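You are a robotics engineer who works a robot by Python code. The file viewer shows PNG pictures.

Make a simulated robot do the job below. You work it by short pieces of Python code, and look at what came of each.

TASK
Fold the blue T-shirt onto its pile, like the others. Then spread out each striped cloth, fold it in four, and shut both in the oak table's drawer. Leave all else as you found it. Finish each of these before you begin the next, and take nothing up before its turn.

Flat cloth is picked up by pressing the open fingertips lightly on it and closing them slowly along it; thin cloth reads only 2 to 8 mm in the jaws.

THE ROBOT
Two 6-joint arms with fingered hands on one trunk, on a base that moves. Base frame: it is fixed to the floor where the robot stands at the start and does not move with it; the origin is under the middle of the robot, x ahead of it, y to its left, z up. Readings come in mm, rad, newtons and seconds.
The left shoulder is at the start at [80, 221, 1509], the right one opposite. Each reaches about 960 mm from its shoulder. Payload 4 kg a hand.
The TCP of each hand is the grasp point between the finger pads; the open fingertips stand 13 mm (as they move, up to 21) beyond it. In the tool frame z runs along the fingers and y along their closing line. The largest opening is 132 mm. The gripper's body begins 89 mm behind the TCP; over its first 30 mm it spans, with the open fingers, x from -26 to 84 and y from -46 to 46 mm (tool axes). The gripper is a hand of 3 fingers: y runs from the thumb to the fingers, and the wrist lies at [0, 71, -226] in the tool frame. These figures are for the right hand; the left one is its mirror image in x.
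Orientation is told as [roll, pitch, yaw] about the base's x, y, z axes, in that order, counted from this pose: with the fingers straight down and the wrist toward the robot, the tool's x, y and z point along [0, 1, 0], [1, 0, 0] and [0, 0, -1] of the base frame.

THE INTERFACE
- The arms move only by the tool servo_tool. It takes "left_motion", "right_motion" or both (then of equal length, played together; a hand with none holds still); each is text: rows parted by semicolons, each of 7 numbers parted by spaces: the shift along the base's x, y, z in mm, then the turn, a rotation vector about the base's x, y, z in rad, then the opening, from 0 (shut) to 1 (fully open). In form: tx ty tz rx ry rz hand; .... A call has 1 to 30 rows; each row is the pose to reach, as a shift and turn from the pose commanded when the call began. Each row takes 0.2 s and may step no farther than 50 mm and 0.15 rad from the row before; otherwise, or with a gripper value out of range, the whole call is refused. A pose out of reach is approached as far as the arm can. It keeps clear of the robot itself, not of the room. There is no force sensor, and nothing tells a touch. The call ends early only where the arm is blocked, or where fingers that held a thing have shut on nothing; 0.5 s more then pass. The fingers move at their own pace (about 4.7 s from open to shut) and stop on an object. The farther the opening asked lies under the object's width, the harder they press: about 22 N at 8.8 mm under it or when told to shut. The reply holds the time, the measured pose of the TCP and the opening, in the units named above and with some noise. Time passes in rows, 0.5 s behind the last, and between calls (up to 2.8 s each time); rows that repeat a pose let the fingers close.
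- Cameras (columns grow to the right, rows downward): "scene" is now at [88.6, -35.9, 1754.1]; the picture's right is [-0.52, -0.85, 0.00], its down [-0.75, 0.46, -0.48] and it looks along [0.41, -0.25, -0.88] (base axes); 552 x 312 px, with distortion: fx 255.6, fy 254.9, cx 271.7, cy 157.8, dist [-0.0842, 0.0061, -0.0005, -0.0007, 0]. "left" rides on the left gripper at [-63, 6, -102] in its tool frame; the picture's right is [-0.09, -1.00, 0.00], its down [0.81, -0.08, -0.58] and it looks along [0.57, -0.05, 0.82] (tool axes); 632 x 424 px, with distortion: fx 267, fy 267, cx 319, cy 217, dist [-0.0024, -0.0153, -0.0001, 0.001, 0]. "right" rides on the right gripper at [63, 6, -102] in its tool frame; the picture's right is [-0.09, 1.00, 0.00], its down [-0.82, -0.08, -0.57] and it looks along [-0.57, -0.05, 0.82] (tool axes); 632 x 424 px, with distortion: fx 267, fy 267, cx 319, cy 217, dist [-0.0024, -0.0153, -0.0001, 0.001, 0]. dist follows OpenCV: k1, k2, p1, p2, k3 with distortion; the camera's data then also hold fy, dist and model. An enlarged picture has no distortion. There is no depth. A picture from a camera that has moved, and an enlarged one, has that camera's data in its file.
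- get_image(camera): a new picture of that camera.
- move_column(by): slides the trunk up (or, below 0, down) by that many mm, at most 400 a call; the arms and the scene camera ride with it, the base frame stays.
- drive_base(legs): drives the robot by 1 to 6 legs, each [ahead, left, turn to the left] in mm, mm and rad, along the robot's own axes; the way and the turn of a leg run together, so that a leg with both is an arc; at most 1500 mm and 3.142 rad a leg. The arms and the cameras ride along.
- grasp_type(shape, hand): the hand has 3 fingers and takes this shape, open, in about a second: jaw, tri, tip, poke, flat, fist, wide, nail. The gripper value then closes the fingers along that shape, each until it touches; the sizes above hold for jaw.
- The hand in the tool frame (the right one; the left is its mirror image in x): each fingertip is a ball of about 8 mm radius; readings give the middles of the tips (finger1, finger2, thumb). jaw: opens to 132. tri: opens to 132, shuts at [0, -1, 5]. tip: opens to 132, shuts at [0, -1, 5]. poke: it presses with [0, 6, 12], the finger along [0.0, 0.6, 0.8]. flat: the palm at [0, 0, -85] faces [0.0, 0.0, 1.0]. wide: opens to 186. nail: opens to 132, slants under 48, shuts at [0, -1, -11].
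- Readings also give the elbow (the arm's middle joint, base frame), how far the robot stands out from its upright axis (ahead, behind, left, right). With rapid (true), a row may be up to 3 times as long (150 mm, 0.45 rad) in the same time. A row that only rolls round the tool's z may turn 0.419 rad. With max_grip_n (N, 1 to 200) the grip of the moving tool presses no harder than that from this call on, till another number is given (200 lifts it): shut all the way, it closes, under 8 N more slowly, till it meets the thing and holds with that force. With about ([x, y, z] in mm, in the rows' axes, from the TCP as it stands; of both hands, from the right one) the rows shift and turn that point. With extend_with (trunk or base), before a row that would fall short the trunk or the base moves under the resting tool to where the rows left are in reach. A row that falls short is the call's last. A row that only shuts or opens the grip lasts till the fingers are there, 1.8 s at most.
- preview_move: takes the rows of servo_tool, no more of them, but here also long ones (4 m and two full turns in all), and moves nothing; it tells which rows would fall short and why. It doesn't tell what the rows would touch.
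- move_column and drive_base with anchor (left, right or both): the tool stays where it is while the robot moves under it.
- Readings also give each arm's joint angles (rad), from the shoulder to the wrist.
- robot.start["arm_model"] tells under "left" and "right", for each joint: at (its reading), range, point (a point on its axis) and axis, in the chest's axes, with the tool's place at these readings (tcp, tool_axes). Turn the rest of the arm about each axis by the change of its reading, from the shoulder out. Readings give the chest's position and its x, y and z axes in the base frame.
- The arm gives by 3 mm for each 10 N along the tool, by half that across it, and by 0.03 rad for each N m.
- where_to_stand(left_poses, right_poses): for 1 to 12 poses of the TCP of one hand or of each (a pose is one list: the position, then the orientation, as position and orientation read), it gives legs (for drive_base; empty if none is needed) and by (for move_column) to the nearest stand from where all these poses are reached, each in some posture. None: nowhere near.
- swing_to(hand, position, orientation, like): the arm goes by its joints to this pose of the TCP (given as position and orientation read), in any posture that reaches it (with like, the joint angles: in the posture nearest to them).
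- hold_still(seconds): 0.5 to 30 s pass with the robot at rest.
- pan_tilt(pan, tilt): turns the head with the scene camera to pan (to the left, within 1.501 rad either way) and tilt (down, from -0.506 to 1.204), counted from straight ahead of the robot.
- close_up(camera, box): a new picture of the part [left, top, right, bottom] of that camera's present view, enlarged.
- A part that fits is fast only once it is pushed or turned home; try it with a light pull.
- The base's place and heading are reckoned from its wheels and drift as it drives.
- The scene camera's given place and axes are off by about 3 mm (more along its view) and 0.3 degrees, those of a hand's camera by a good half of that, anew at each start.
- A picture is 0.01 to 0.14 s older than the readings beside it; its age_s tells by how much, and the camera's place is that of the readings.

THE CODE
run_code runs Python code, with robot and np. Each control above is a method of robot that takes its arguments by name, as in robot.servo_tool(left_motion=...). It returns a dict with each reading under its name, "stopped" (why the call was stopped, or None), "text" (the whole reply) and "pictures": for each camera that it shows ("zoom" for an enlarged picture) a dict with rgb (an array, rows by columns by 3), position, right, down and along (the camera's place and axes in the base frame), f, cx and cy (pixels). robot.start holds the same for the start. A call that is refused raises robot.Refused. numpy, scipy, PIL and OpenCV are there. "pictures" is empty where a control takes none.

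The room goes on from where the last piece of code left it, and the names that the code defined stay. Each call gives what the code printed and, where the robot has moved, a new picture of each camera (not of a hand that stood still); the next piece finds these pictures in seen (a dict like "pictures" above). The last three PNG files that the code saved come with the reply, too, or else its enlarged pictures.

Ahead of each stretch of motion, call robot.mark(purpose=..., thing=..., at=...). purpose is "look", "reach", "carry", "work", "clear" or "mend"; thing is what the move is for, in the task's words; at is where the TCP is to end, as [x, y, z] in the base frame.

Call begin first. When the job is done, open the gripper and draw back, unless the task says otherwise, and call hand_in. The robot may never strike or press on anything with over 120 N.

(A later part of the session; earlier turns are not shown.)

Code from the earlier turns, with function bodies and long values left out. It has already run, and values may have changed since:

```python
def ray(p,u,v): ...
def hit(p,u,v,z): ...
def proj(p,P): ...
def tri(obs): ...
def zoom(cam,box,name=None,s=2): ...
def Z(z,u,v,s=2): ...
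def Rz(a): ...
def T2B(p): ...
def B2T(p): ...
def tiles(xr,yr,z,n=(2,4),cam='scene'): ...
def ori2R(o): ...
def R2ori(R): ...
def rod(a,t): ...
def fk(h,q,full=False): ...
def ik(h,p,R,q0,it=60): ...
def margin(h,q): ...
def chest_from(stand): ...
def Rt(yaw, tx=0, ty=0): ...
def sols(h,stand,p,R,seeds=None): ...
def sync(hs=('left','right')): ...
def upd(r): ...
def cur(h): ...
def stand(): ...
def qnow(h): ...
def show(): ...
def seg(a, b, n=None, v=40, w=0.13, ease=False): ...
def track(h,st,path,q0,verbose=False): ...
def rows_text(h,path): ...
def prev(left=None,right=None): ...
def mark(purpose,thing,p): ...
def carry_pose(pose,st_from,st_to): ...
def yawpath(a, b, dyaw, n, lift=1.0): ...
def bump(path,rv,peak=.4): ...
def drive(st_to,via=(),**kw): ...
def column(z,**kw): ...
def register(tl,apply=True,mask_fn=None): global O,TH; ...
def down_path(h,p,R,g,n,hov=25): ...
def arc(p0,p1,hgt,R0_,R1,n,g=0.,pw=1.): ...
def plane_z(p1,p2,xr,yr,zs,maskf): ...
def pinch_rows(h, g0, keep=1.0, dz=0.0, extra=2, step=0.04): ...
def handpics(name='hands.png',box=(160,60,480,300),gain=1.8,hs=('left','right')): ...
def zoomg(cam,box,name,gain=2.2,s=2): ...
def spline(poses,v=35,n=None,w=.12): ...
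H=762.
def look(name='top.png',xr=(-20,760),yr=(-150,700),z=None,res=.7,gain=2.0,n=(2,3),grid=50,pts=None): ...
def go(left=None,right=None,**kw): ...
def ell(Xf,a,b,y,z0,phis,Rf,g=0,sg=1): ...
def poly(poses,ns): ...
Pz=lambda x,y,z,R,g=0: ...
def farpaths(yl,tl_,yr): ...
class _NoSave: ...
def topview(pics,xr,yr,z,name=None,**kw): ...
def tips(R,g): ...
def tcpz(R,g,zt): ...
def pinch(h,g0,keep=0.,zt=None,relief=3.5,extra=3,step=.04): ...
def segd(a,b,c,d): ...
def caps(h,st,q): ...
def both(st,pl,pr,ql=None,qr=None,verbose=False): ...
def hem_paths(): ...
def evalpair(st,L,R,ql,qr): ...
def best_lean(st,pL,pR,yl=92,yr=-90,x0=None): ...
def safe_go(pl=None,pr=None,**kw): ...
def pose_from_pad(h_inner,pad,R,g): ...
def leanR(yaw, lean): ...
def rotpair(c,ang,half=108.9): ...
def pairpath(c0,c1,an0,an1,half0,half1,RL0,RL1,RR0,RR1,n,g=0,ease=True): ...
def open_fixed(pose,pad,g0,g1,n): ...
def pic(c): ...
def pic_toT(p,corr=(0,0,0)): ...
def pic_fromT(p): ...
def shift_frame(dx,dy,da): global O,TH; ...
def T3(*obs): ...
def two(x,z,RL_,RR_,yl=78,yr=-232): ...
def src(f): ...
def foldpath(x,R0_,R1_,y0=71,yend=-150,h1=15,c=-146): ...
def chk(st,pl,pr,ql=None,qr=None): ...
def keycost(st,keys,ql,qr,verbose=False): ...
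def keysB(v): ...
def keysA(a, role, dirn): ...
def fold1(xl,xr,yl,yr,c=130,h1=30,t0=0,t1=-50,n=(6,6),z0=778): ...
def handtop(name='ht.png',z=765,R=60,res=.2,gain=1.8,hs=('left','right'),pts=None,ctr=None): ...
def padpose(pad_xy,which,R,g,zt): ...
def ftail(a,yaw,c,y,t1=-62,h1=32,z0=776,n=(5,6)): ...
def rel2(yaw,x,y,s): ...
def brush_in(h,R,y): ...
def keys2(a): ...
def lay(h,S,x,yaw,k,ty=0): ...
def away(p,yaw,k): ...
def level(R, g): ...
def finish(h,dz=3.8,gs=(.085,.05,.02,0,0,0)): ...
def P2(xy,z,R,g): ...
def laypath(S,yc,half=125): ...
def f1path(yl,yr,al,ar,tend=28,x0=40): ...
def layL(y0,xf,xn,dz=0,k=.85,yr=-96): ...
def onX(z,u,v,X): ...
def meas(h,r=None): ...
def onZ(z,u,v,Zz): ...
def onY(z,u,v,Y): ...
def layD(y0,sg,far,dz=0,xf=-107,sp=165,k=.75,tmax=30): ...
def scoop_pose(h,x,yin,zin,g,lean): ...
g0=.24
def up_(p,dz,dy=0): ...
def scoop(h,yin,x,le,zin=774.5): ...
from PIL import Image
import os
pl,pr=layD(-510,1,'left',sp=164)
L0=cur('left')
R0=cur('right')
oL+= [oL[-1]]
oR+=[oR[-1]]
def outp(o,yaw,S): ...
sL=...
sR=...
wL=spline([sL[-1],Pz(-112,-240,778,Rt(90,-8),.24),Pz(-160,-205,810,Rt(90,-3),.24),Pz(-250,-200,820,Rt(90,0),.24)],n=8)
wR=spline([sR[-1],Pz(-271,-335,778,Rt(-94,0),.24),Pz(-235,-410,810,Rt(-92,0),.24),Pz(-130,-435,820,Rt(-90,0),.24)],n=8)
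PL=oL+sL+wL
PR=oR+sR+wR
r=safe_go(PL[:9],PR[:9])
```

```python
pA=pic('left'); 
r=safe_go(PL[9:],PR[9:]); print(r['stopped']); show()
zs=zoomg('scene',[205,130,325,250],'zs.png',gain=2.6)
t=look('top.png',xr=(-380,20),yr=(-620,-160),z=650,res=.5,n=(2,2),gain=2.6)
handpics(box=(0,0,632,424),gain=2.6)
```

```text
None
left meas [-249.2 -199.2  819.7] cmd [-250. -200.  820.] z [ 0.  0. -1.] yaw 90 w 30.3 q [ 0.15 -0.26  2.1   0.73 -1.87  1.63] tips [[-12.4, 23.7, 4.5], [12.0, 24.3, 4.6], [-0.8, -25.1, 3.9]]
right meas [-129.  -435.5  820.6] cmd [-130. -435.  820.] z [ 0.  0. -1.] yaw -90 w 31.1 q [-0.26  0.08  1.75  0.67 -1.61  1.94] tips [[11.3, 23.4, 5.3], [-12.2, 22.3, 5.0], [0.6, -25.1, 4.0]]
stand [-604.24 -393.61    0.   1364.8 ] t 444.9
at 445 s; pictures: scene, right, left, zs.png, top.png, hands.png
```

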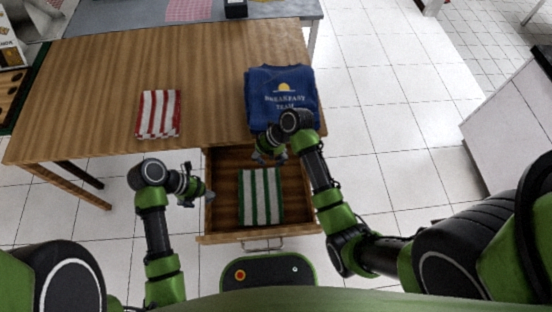

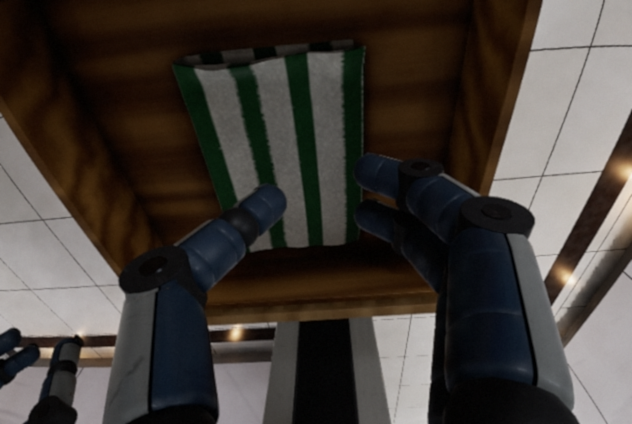

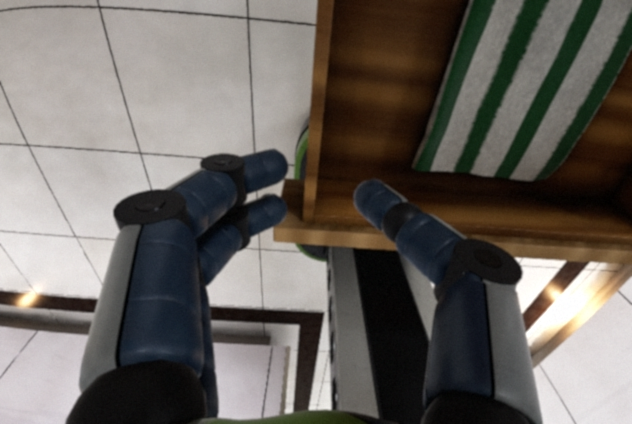

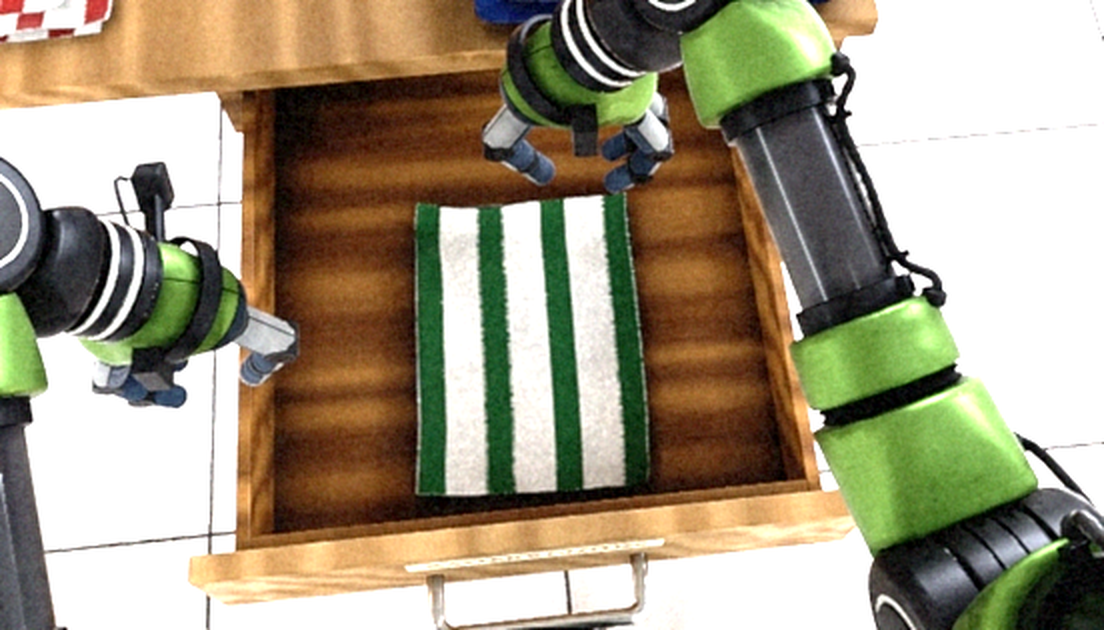

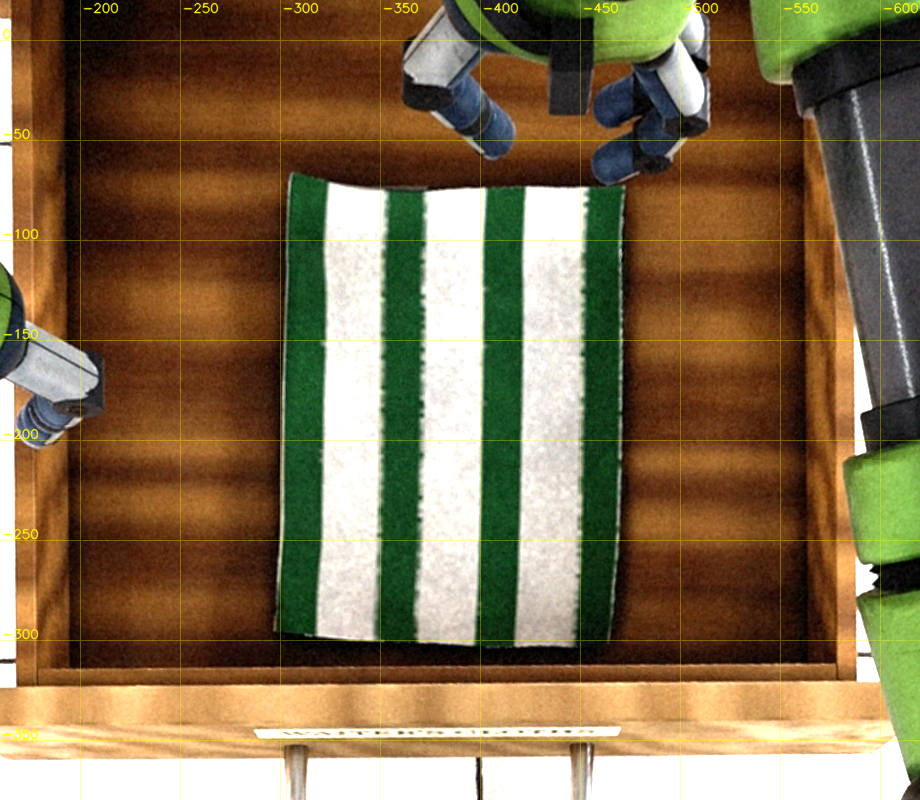

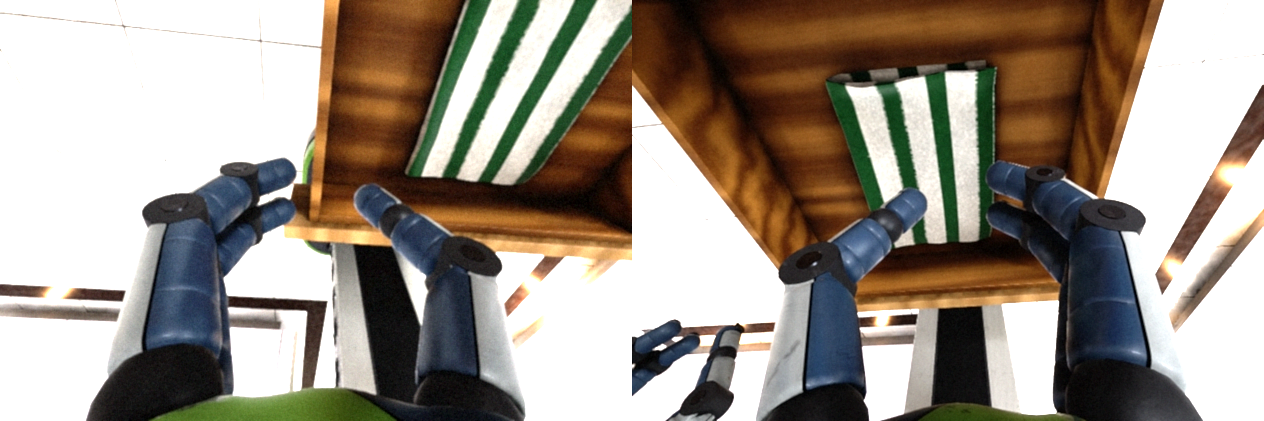

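```python
zr=zoomg('right',[160,20,380,120],'zr.png',gain=3.2)
Image.fromarray(np.clip(pA['rgb']*3.0,0,255).astype('uint8')[60:340,300:600]).resize((1200,1120),Image.LANCZOS).save('pA.png')
```

```text
at 445 s; pictures: zr.png, pA.png
```

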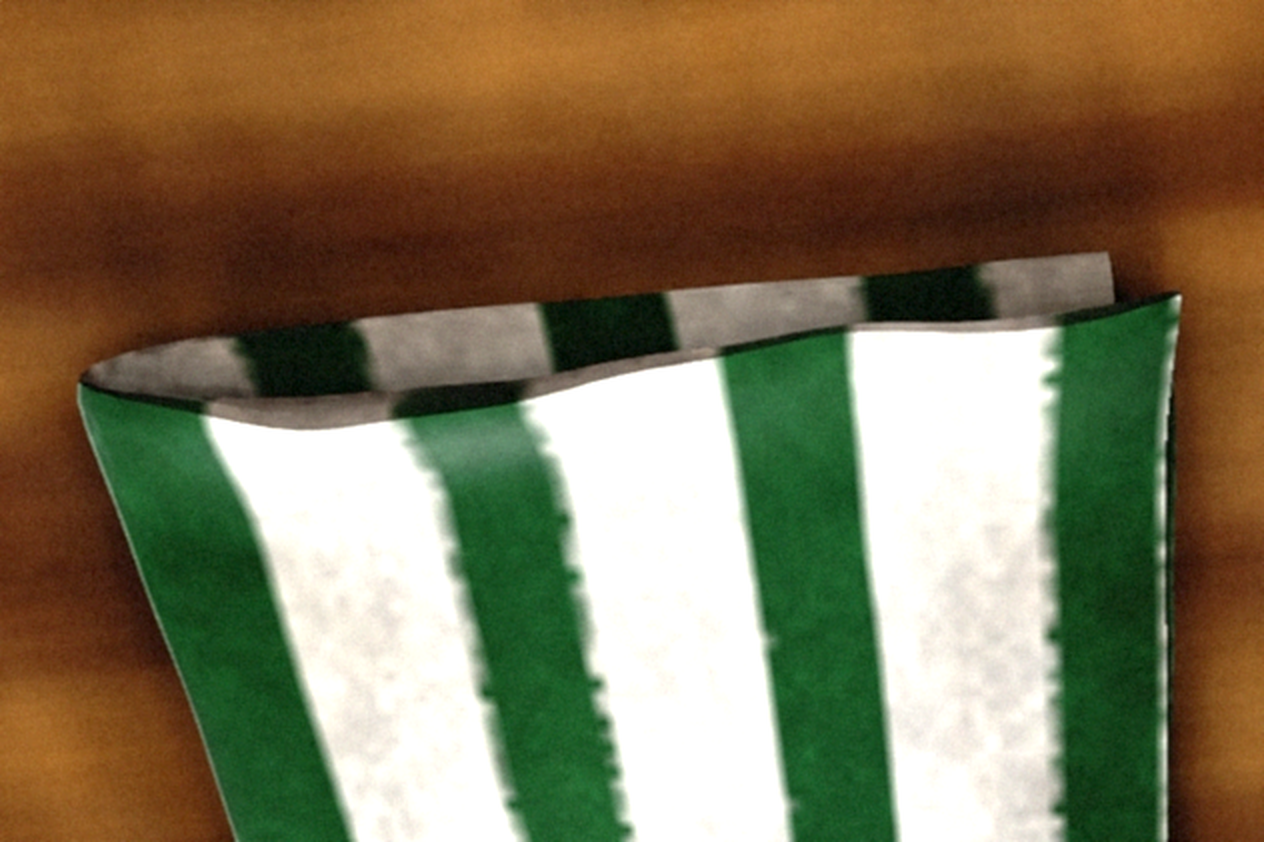

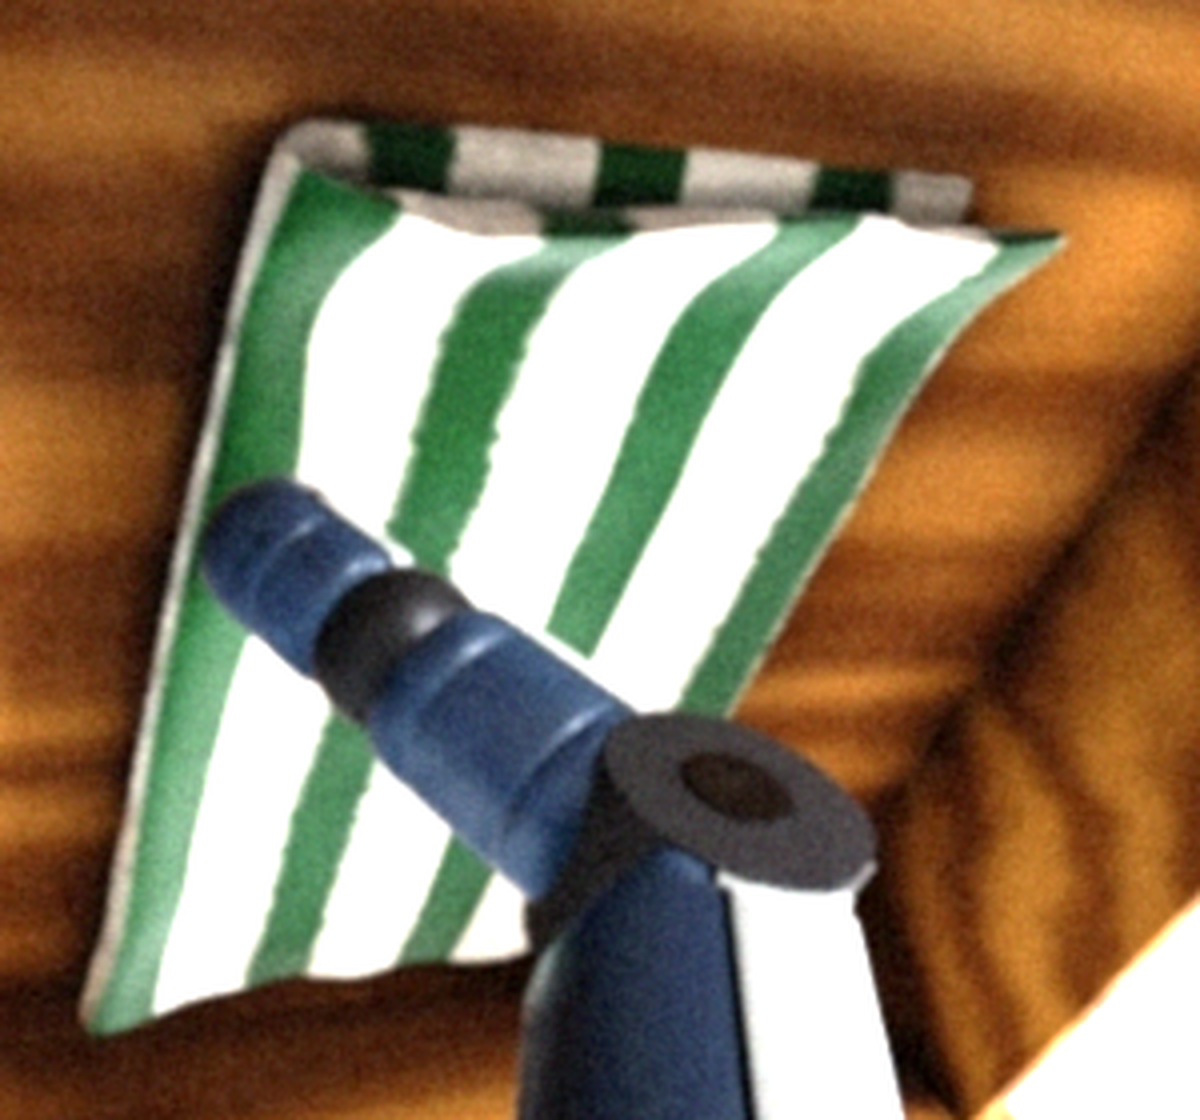

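```python
A=lambda u,v:(pA,300+(u+.5)/4-.5,60+(v+.5)/4-.5)
for nm,a,b in [('spine',(300,168),(82,385)),('s1',(403,207),(205,413)),('s2a',(545,240),(400,420)),('s2b',(635,233),(522,402)),('s3a',(778,228),(720,355)),('s3b',(862,218),(850,330)),('s4a',(997,243),(1060,324)),('corner',(1065,237),(1180,295)),('lowcorner',(970,178),(1108,253)),('low2',(600,140),(540,303))]:
    print(nm,T3(A(*a),Z(zr,*b)))
```

```text
spine (array([ -76.1, -315.6,  664.5]), array([0.3, 0.3]))
s1 (array([ -80.9, -333.2,  666. ]), array([0.6, 0.6]))
s2a (array([ -85.1, -361.3,  664.2]), array([0.2, 0.2]))
s2b (array([ -84.2, -379.7,  661.9]), array([0.6, 0.6]))
s3a (array([ -81.9, -410.2,  660.1]), array([0.2, 0.2]))
s3b (array([ -80.2, -429.9,  657.8]), array([0.2, 0.2]))
s4a (array([ -82.3, -461.1,  660.6]), array([0.1, 0.1]))
corner (array([ -80.5, -478.9,  659.4]), array([0.1, 0.1]))
lowcorner (array([ -74.8, -470.3,  641.5]), array([0.2, 0.2]))
low2 (array([ -72.9, -381.3,  643. ]), array([0.2, 0.2]))
at 445 s; pictures: none, as the robot has not moved
```

```python
mark('reach','folded red striped cloth',(220,-40,920))
r=column(1465); print(r['stopped'])
r=drive((-255,0,0)); print(r['stopped']); show()
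tl=tiles((-50,760),(-700,720),H,(3,4)); register(tl,False)
t=look('top.png',xr=(0,340),yr=(-160,160),z=775,res=.35,n=(2,2),gain=2.0)
handpics(box=(0,0,632,424),gain=1.8)
```

```text
None
legs [[350.116, 392.712, -0.005]]
None
left meas [ 97.1 201.7 919.4] cmd [ 97.1 201.7 919.4] z [-0. -0. -1.] yaw 90 w 30.3 q [ 0.15 -0.26  2.09  0.73 -1.87  1.63] tips [[-12.4, 23.7, 4.5], [12.0, 24.3, 4.6], [-0.8, -25.1, 3.9]]
right meas [216.9 -35.  920.3] cmd [216.9 -35.  920.3] z [ 0. -0. -1.] yaw -90 w 31.1 q [-0.26  0.08  1.75  0.67 -1.6   1.94] tips [[11.3, 23.4, 5.3], [-12.2, 22.3, 5.0], [0.6, -25.1, 4.0]]
stand [-257.98    7.24    0.   1465.1 ] t 450.3
reg [0.3896, 0.1731, 0.0026] 162 65 47 med [np.float64(0.0), np.float64(0.3), np.float64(-0.4)] 0.45
at 450 s; pictures: scene, right, left, top.png, hands.png
```

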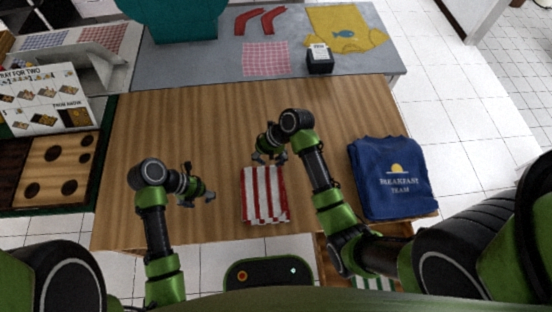

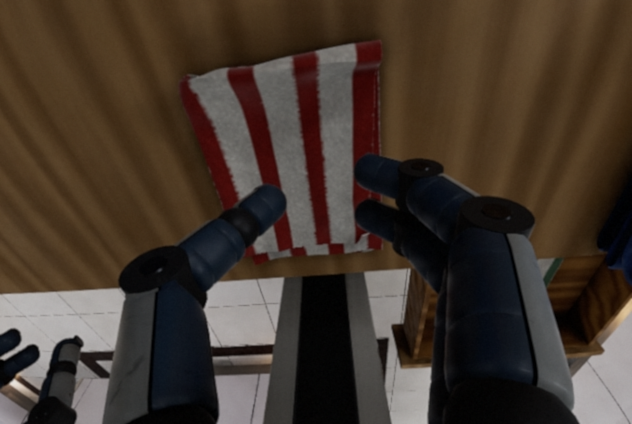

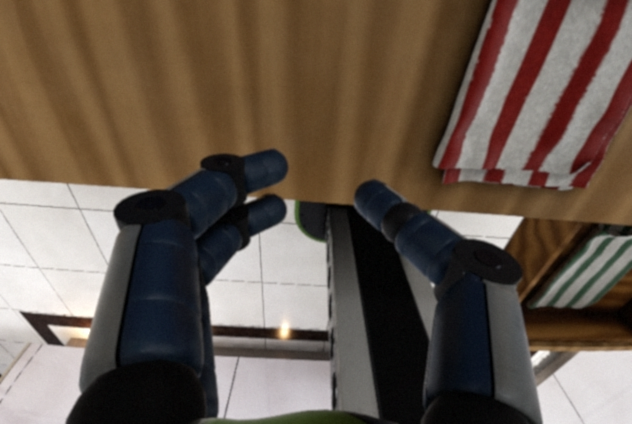

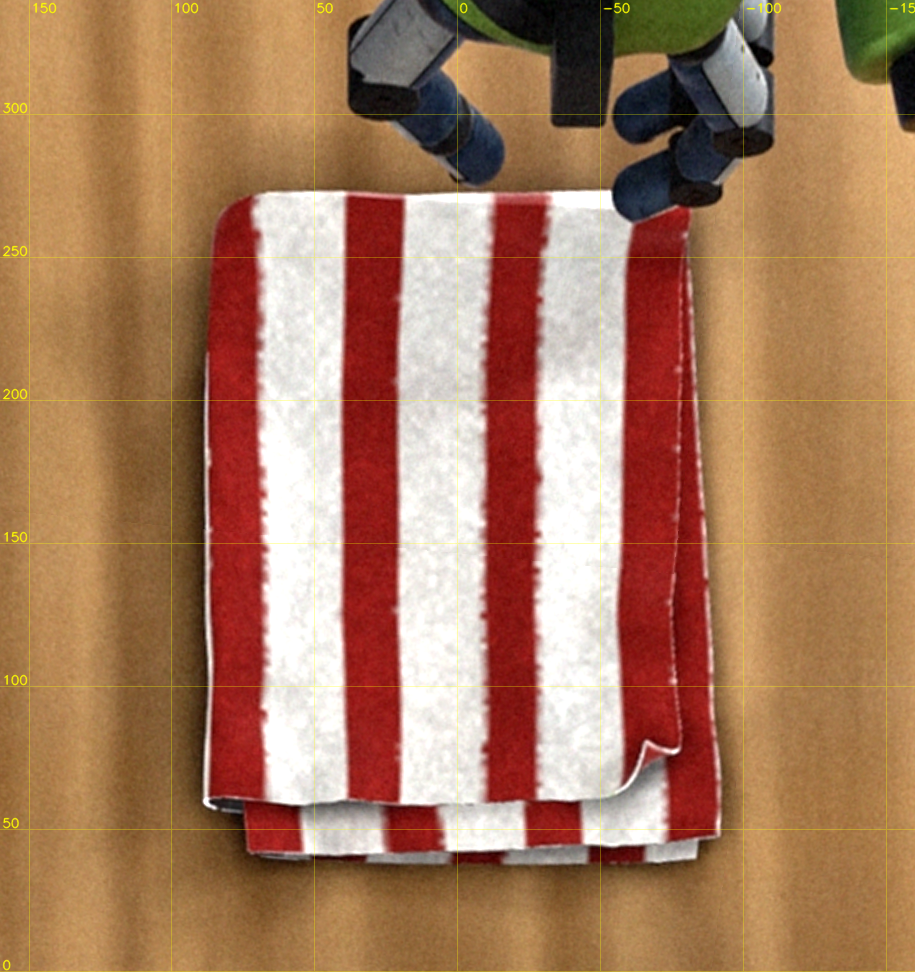

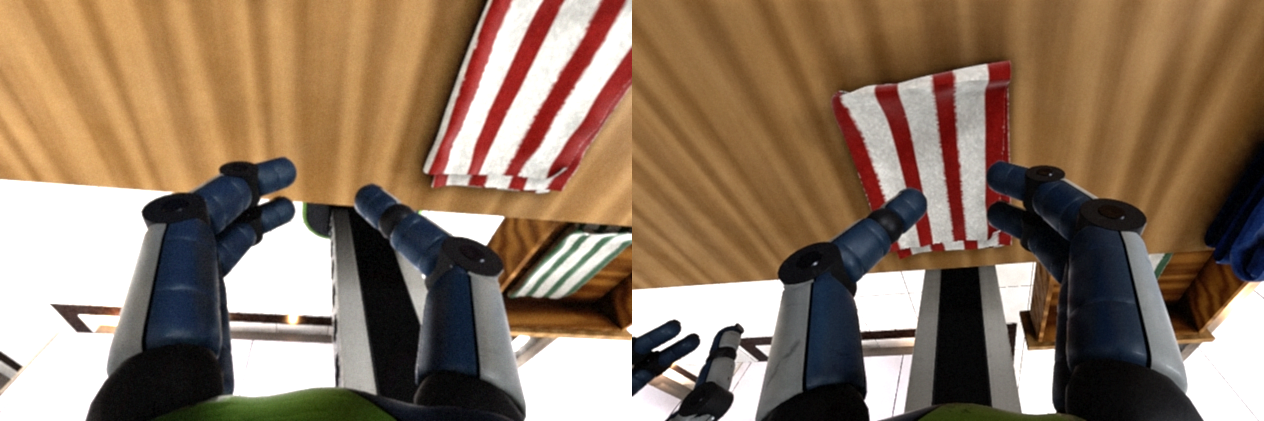

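```python
zl=zoomg('left',[410,110,530,200],'zl.png',gain=2.0)
zr=zoomg('right',[160,30,280,120],'zr.png',gain=2.0)
ims=[]
for h in ('left','right'):
    topview([pic(h)],(20,300),(-20,140),772,'_t.png',res=.3,grid=20,gain=2.0)
    ims.append(np.array(Image.open('_t.png').convert('RGB')))
os.remove('_t.png'); Image.fromarray(np.hstack(ims)).save('ht.png')
print(g0)
```

```text
0.24
at 450 s; pictures: zl.png, zr.png, ht.png
```

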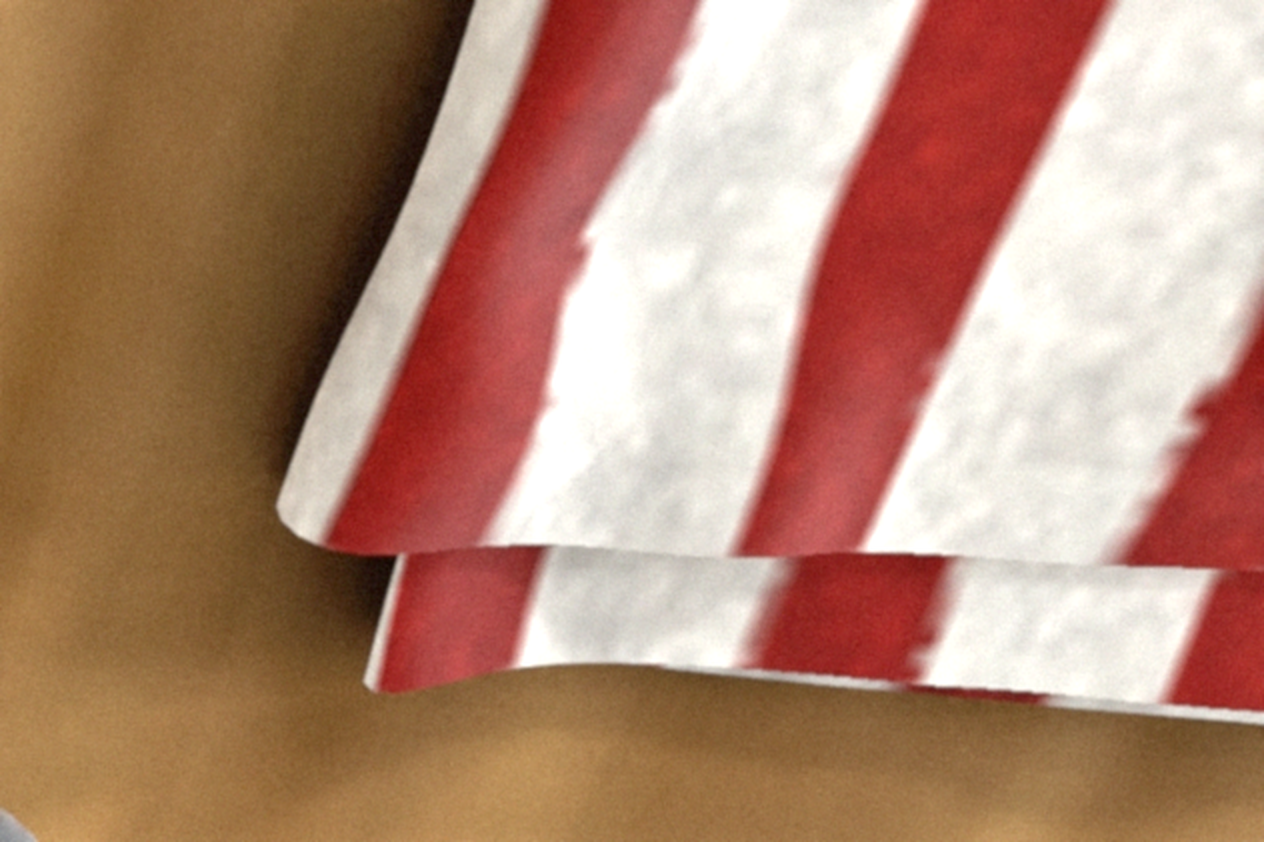

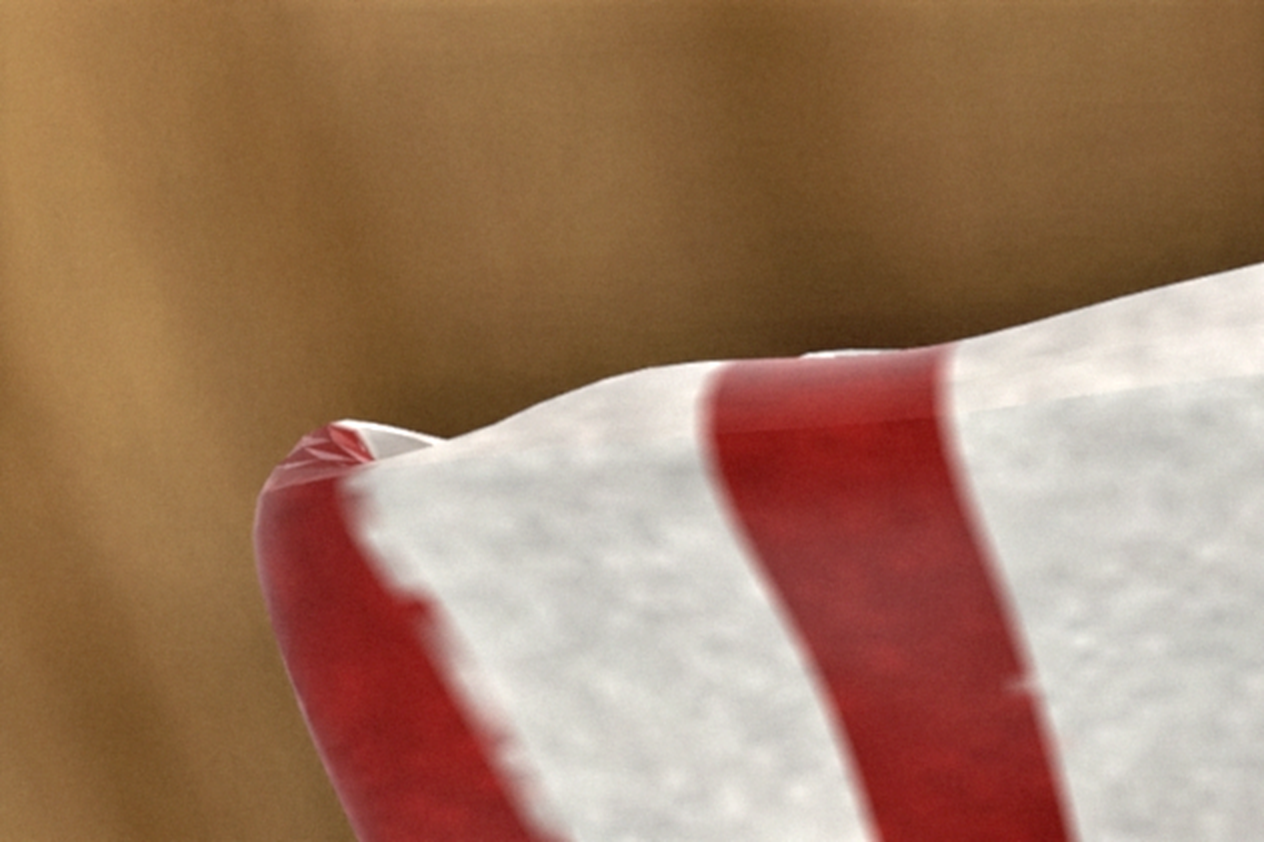

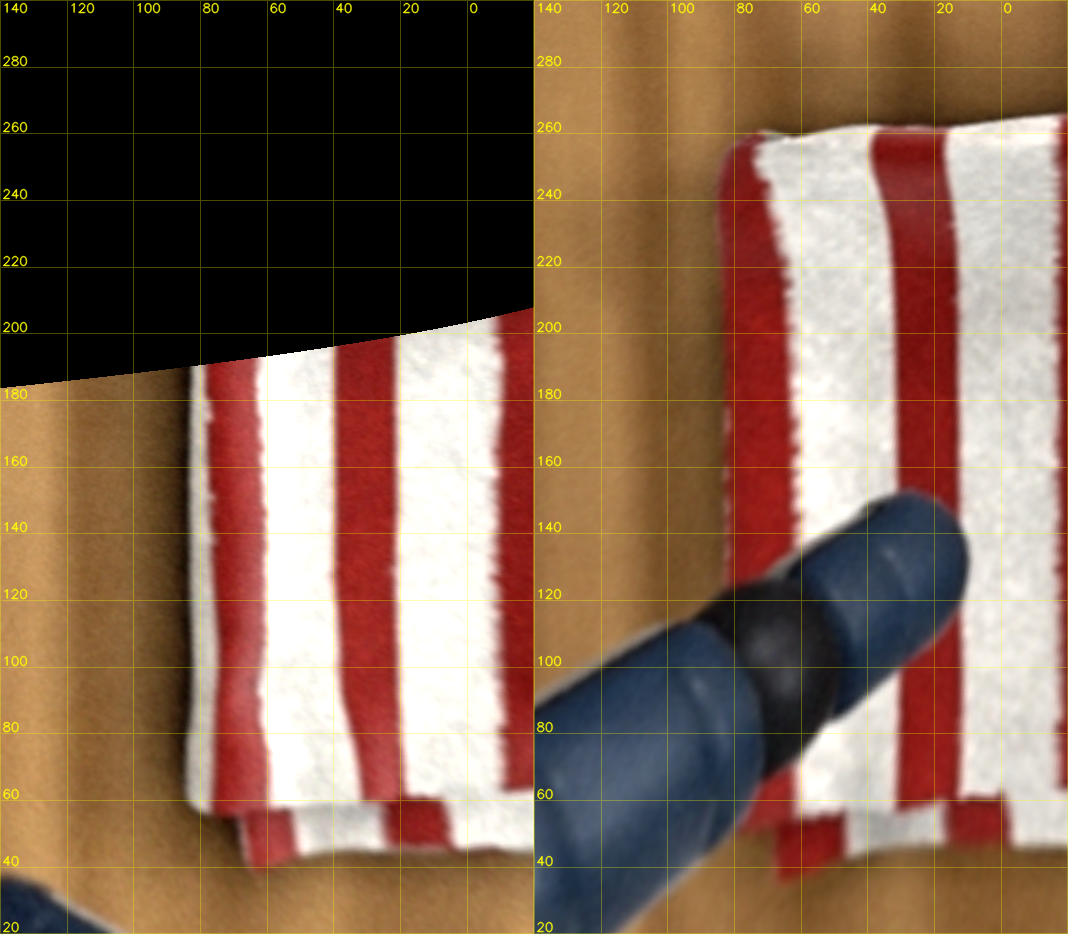

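```python
def padz(p): 
    t=p[0]+tips(p[1],p[2]); return t[:2].mean(0).round(1),t[2].round(1)
for h,le in(('left',-3.5),('right',-5.5)):
    dn,cl=scoop(h,49,100,le)
    print(h)
    for p in [dn[-1]]+cl: print('  ',p[2],p[0].round(1),padz(p))
```

```text
left
   0.24 [100.   74.  777.1] (array([100. ,  97.5, 770.8]), array([100. ,  49. , 774.5]))
   0.2 [100.   71.4 777. ] (array([100. ,  92.2, 770.8]), array([100. ,  49. , 774.5]))
   0.165 [100.   69.  777.7] (array([100. ,  87.7, 772.1]), array([100. ,  49. , 774.5]))
   0.135 [100.   67.  778.4] (array([100. ,  83.8, 773.4]), array([100. ,  49. , 774.5]))
   0.11 [100.   65.  779.7] (array([100. ,  80.5, 775.8]), array([100. ,  49. , 774.8]))
   0.09 [100.   63.4 780.9] (array([100. ,  77.8, 777.6]), array([100. ,  49. , 775.3]))
right
   0.24 [100.   73.2 777. ] (array([100. ,  49. , 774.5]), array([100. ,  97.5, 770.5]))
   0.2 [100.   70.6 777.1] (array([100. ,  49. , 774.5]), array([100. ,  92.2, 770.7]))
   0.165 [100.   68.2 778. ] (array([100. ,  49. , 774.5]), array([100. ,  87.7, 772.6]))
   0.135 [100.  66. 779.] (array([100. ,  49. , 774.5]), array([100. ,  83.8, 774.5]))
   0.11 [100.   64.  780.4] (array([100. ,  49. , 774.8]), array([100. ,  80.4, 777.1]))
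   0.09 [100.   62.4 781.5] (array([100. ,  49. , 775.3]), array([100. ,  77.6, 779. ]))
at 450 s; pictures: none, as the robot has not moved
```

```python
def red_rows(yl=39,yr=47,xl=82,xr=234):
    zin=774.5
    bL=scoop_pose('left',xl,yl,zin,.316,-2.9); bR=scoop_pose('right',xr,yr,zin,.27,-5.1)
    dnL=[up_(bL,d) for d in(22,11,4,0)]; dnR=[up_(bR,d) for d in(22,11,4,0)]
    clL=[scoop_pose('left',xl,yl,zin+dz,g,l) for g,l,dz in[(.277,-3.2,0),(.24,-3.5,0),(.2,-3.7,0),(.165,-2.2,0),(.135,-.5,0),(.11,3,.3),(.09,6,.8)]]
    clR=[scoop_pose('right',xr,yr,zin+dz,g,l) for g,l,dz in[(.245,-5.5,0),(.22,-5.7,0),(.192,-5.8,0),(.165,-3.85,0),(.135,-1.1,0),(.11,3,.3),(.09,6,.8)]]
    return dnL,dnR,clL,clR
dnL,dnR,clL,clR=red_rows()
aL=spline([cur('left'),up_(dnL[0],45,18),dnL[0]],n=7); aR=spline([cur('right'),up_(dnR[0],45,-15),dnR[0]],n=7)
both(stand(),aL+dnL+clL,aR+dnR+clR,qnow('left'),qnow('right'))
mark('reach','folded red striped cloth',dnR[-1][0])
r=safe_go(aL,aR); print(r['stopped']); show()
handtop(z=768,R=60)
handpics()
```

```text
left err 0.0 margin [1.41 0.85 0.49 2.09 0.22 1.11] |q6|min 1.22 dq 0.09 elbow z 1091 elbow |y| behind None
   right err 0.0 margin [1.36 1.27 0.89 2.04 0.46 1.01] |q6|min 1.1 dq 0.11 elbow z 1098 elbow |y| behind None
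   clear 15 at 15 of 18
None
left meas [ 81.6  68.5 799.2] cmd [ 82.   69.  799.1] z [ 0.   -0.05 -1.  ] yaw 90 w 40.3 q [-0.29 -0.27  1.74  0.74 -1.3   1.72] tips [[-11.2, 29.3, 5.7], [12.4, 28.0, 4.7], [-0.8, -29.7, 3.5]]
right meas [232.9  72.9 799. ] cmd [234.   73.1 799. ] z [-0.   -0.09 -1.  ] yaw -90 w 35.1 q [-0.52  0.28  1.15  0.57 -1.16  1.94] tips [[12.4, 26.1, 5.9], [-11.6, 25.6, 5.4], [-0.1, -26.6, 4.4]]
stand [-258.55    6.79    0.   1465.1 ] t 452.3
at 452 s; pictures: scene, right, left, ht.png, hands.png
```

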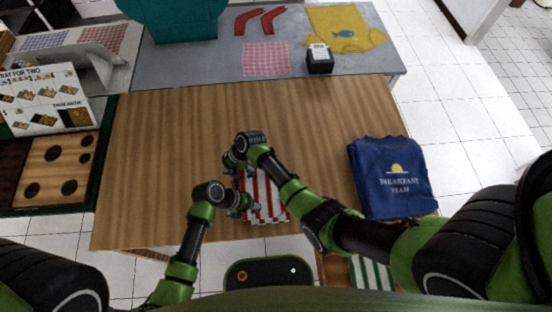

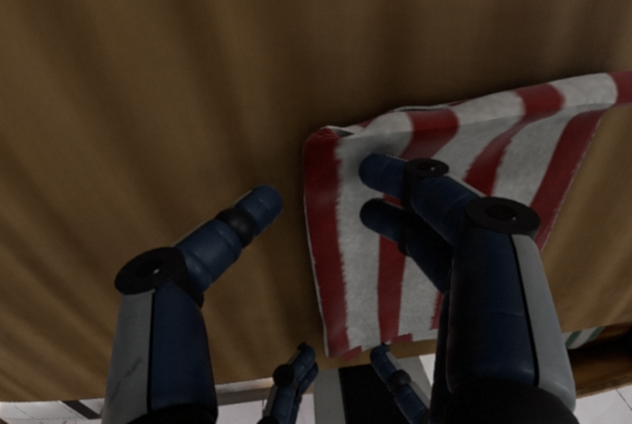

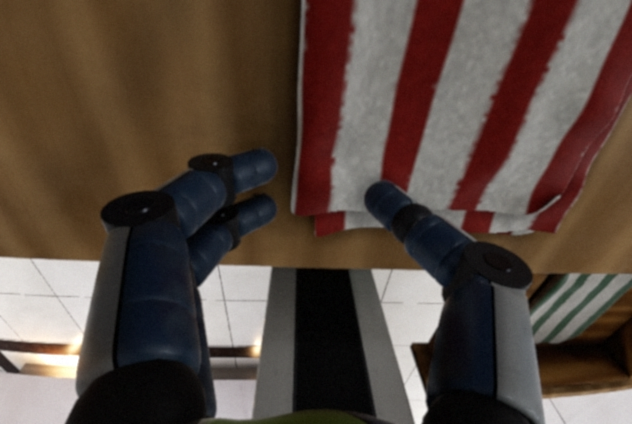

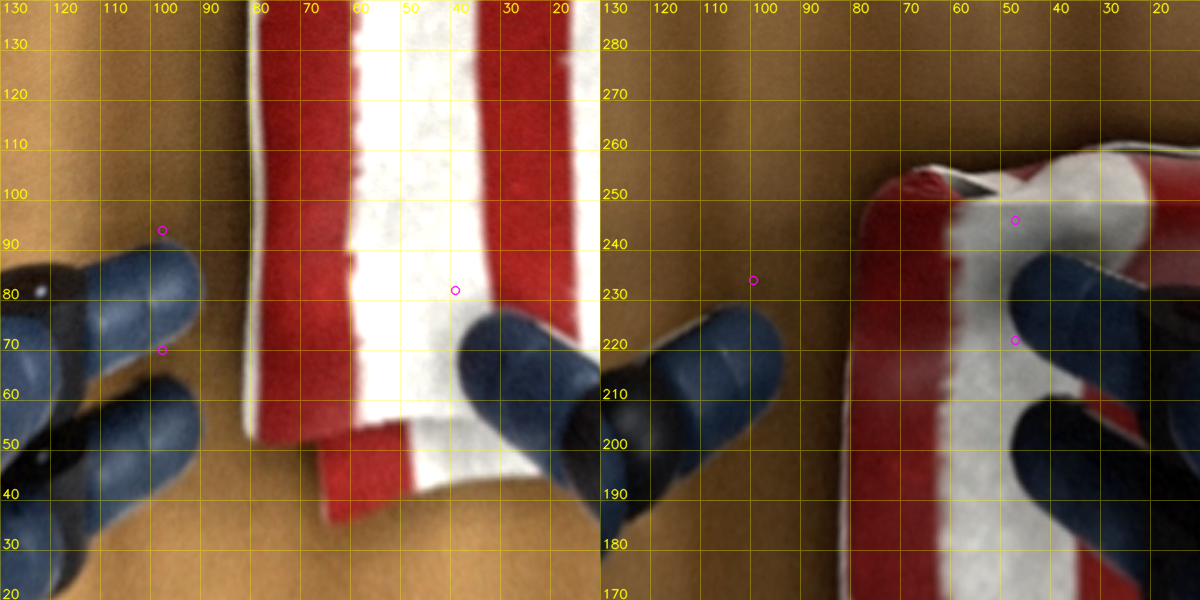

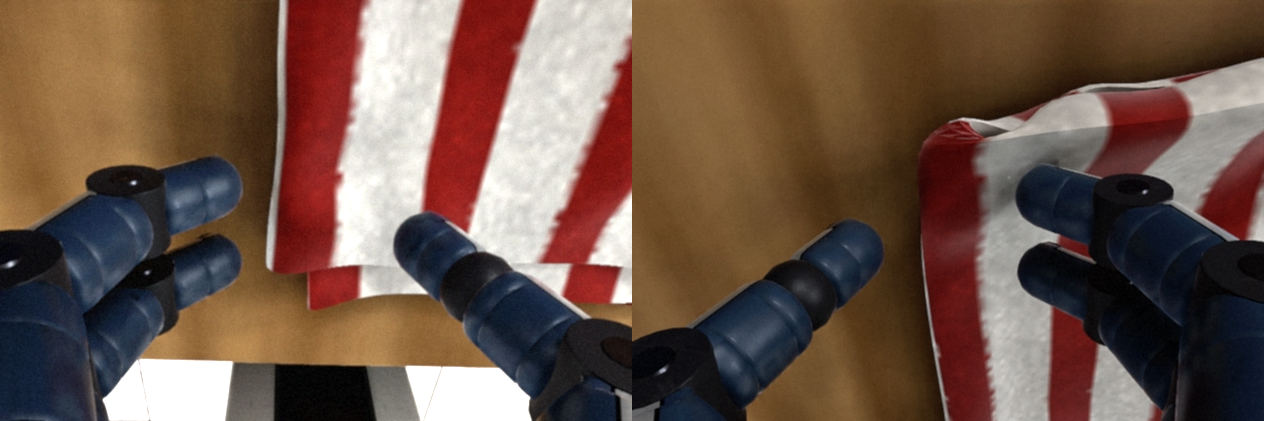

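```python
r=safe_go(dnL[1:]+clL,dnR[1:]+clR,max_grip_n=18); print(r['stopped']); show()
handpics(box=(220,90,440,270))
```

```text
None
left meas [ 80.9  52.5 780.9] cmd [ 82.   53.4 780.9] z [-0.    0.1  -0.99] yaw 90 w 9.2 q [-0.46 -0.22  1.67  0.56 -1.22  1.89] tips [[-12.0, 12.7, 5.0], [11.6, 11.6, 4.2], [0.4, -11.2, 3.2]]
right meas [233.   59.7 782.3] cmd [234.   60.4 781.5] z [ 0.    0.11 -0.99] yaw -90 w 12.2 q [-0.41  0.23  1.13  0.82 -1.13  1.7 ] tips [[12.4, 13.9, 5.1], [-12.6, 14.3, 5.0], [-0.4, -15.1, 4.1]]
stand [-258.67    6.53    0.   1465.1 ] t 455.8
at 456 s; pictures: scene, right, left, hands.png
```

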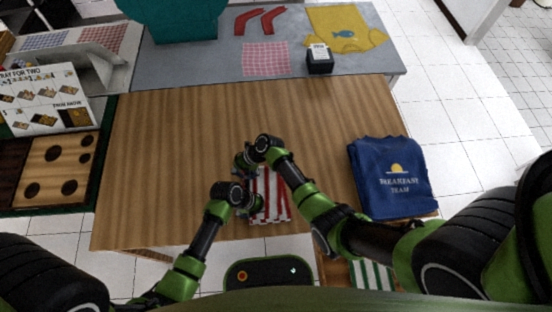

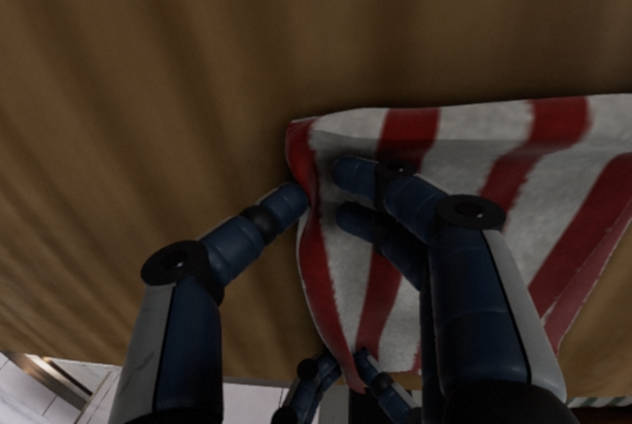

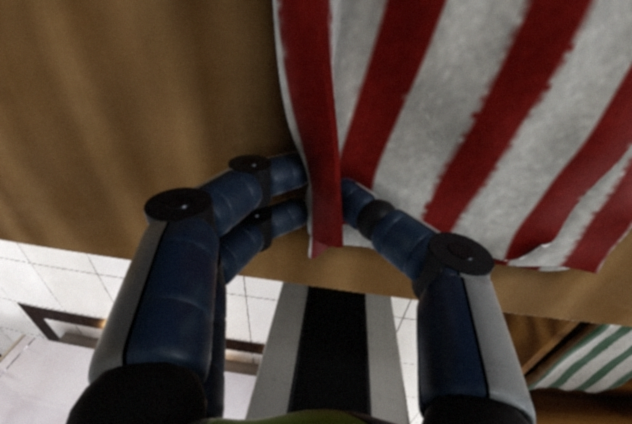

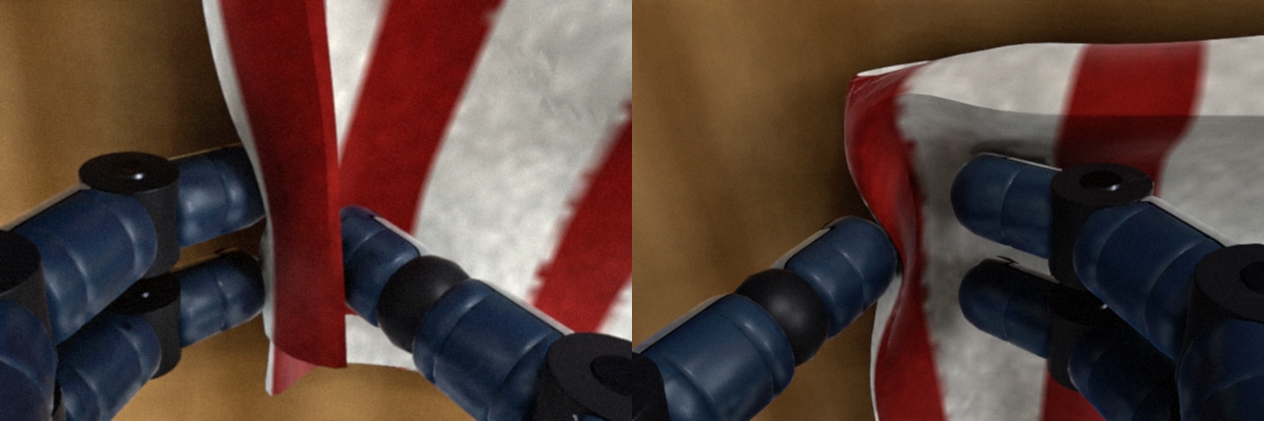

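```python
fL=finish('left',2,(.06,.03,0,0,0)); fR=finish('right',1.5,(.06,.03,0,0,0))
# keep the right hand's inner pads in place while its thumb closes
fR=[(p+np.array([0,-2.0*min(1,(i+1)/2),0]),R,g) for i,(p,R,g) in enumerate(fR)]
r=safe_go(fL,fR,max_grip_n=18); print(r['stopped']); show()
handpics(box=(220,90,440,270))
```

```text
None
left meas [ 80.4  52.6 783.3] cmd [ 82.   53.4 782.9] z [-0.    0.1  -0.99] yaw 90 w 7.0 q [-0.46 -0.22  1.68  0.56 -1.23  1.89] tips [[-12.1, 9.5, 4.2], [12.5, 9.0, 4.2], [0.0, -8.6, 2.0]]
right meas [233.4  58.1 783.1] cmd [234.   58.4 783. ] z [ 0.    0.11 -0.99] yaw -90 w 6.3 q [-0.4   0.23  1.14  0.82 -1.13  1.7 ] tips [[12.3, 6.3, 2.2], [-12.6, 5.7, 3.8], [-0.7, -5.8, 0.5]]
stand [-258.76    6.5     0.   1465.1 ] t 457.5
at 458 s; pictures: scene, right, hands.png
```

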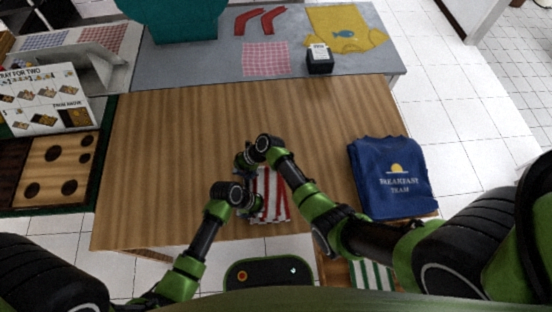

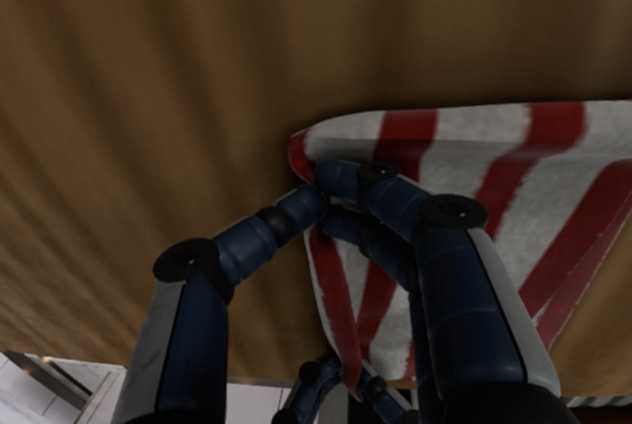

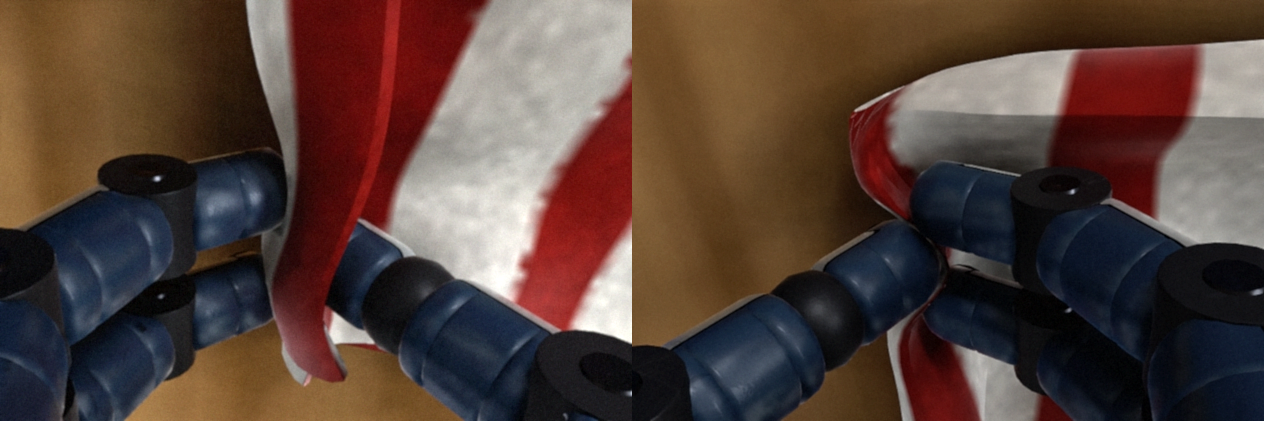

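```python
zr=zoomg('right',[270,150,380,250],'zr.png',gain=4.0)
zs=zoomg('scene',[225,135,305,230],'zs.png',gain=2.4)
```

```text
at 458 s; pictures: zr.png, zs.png
```

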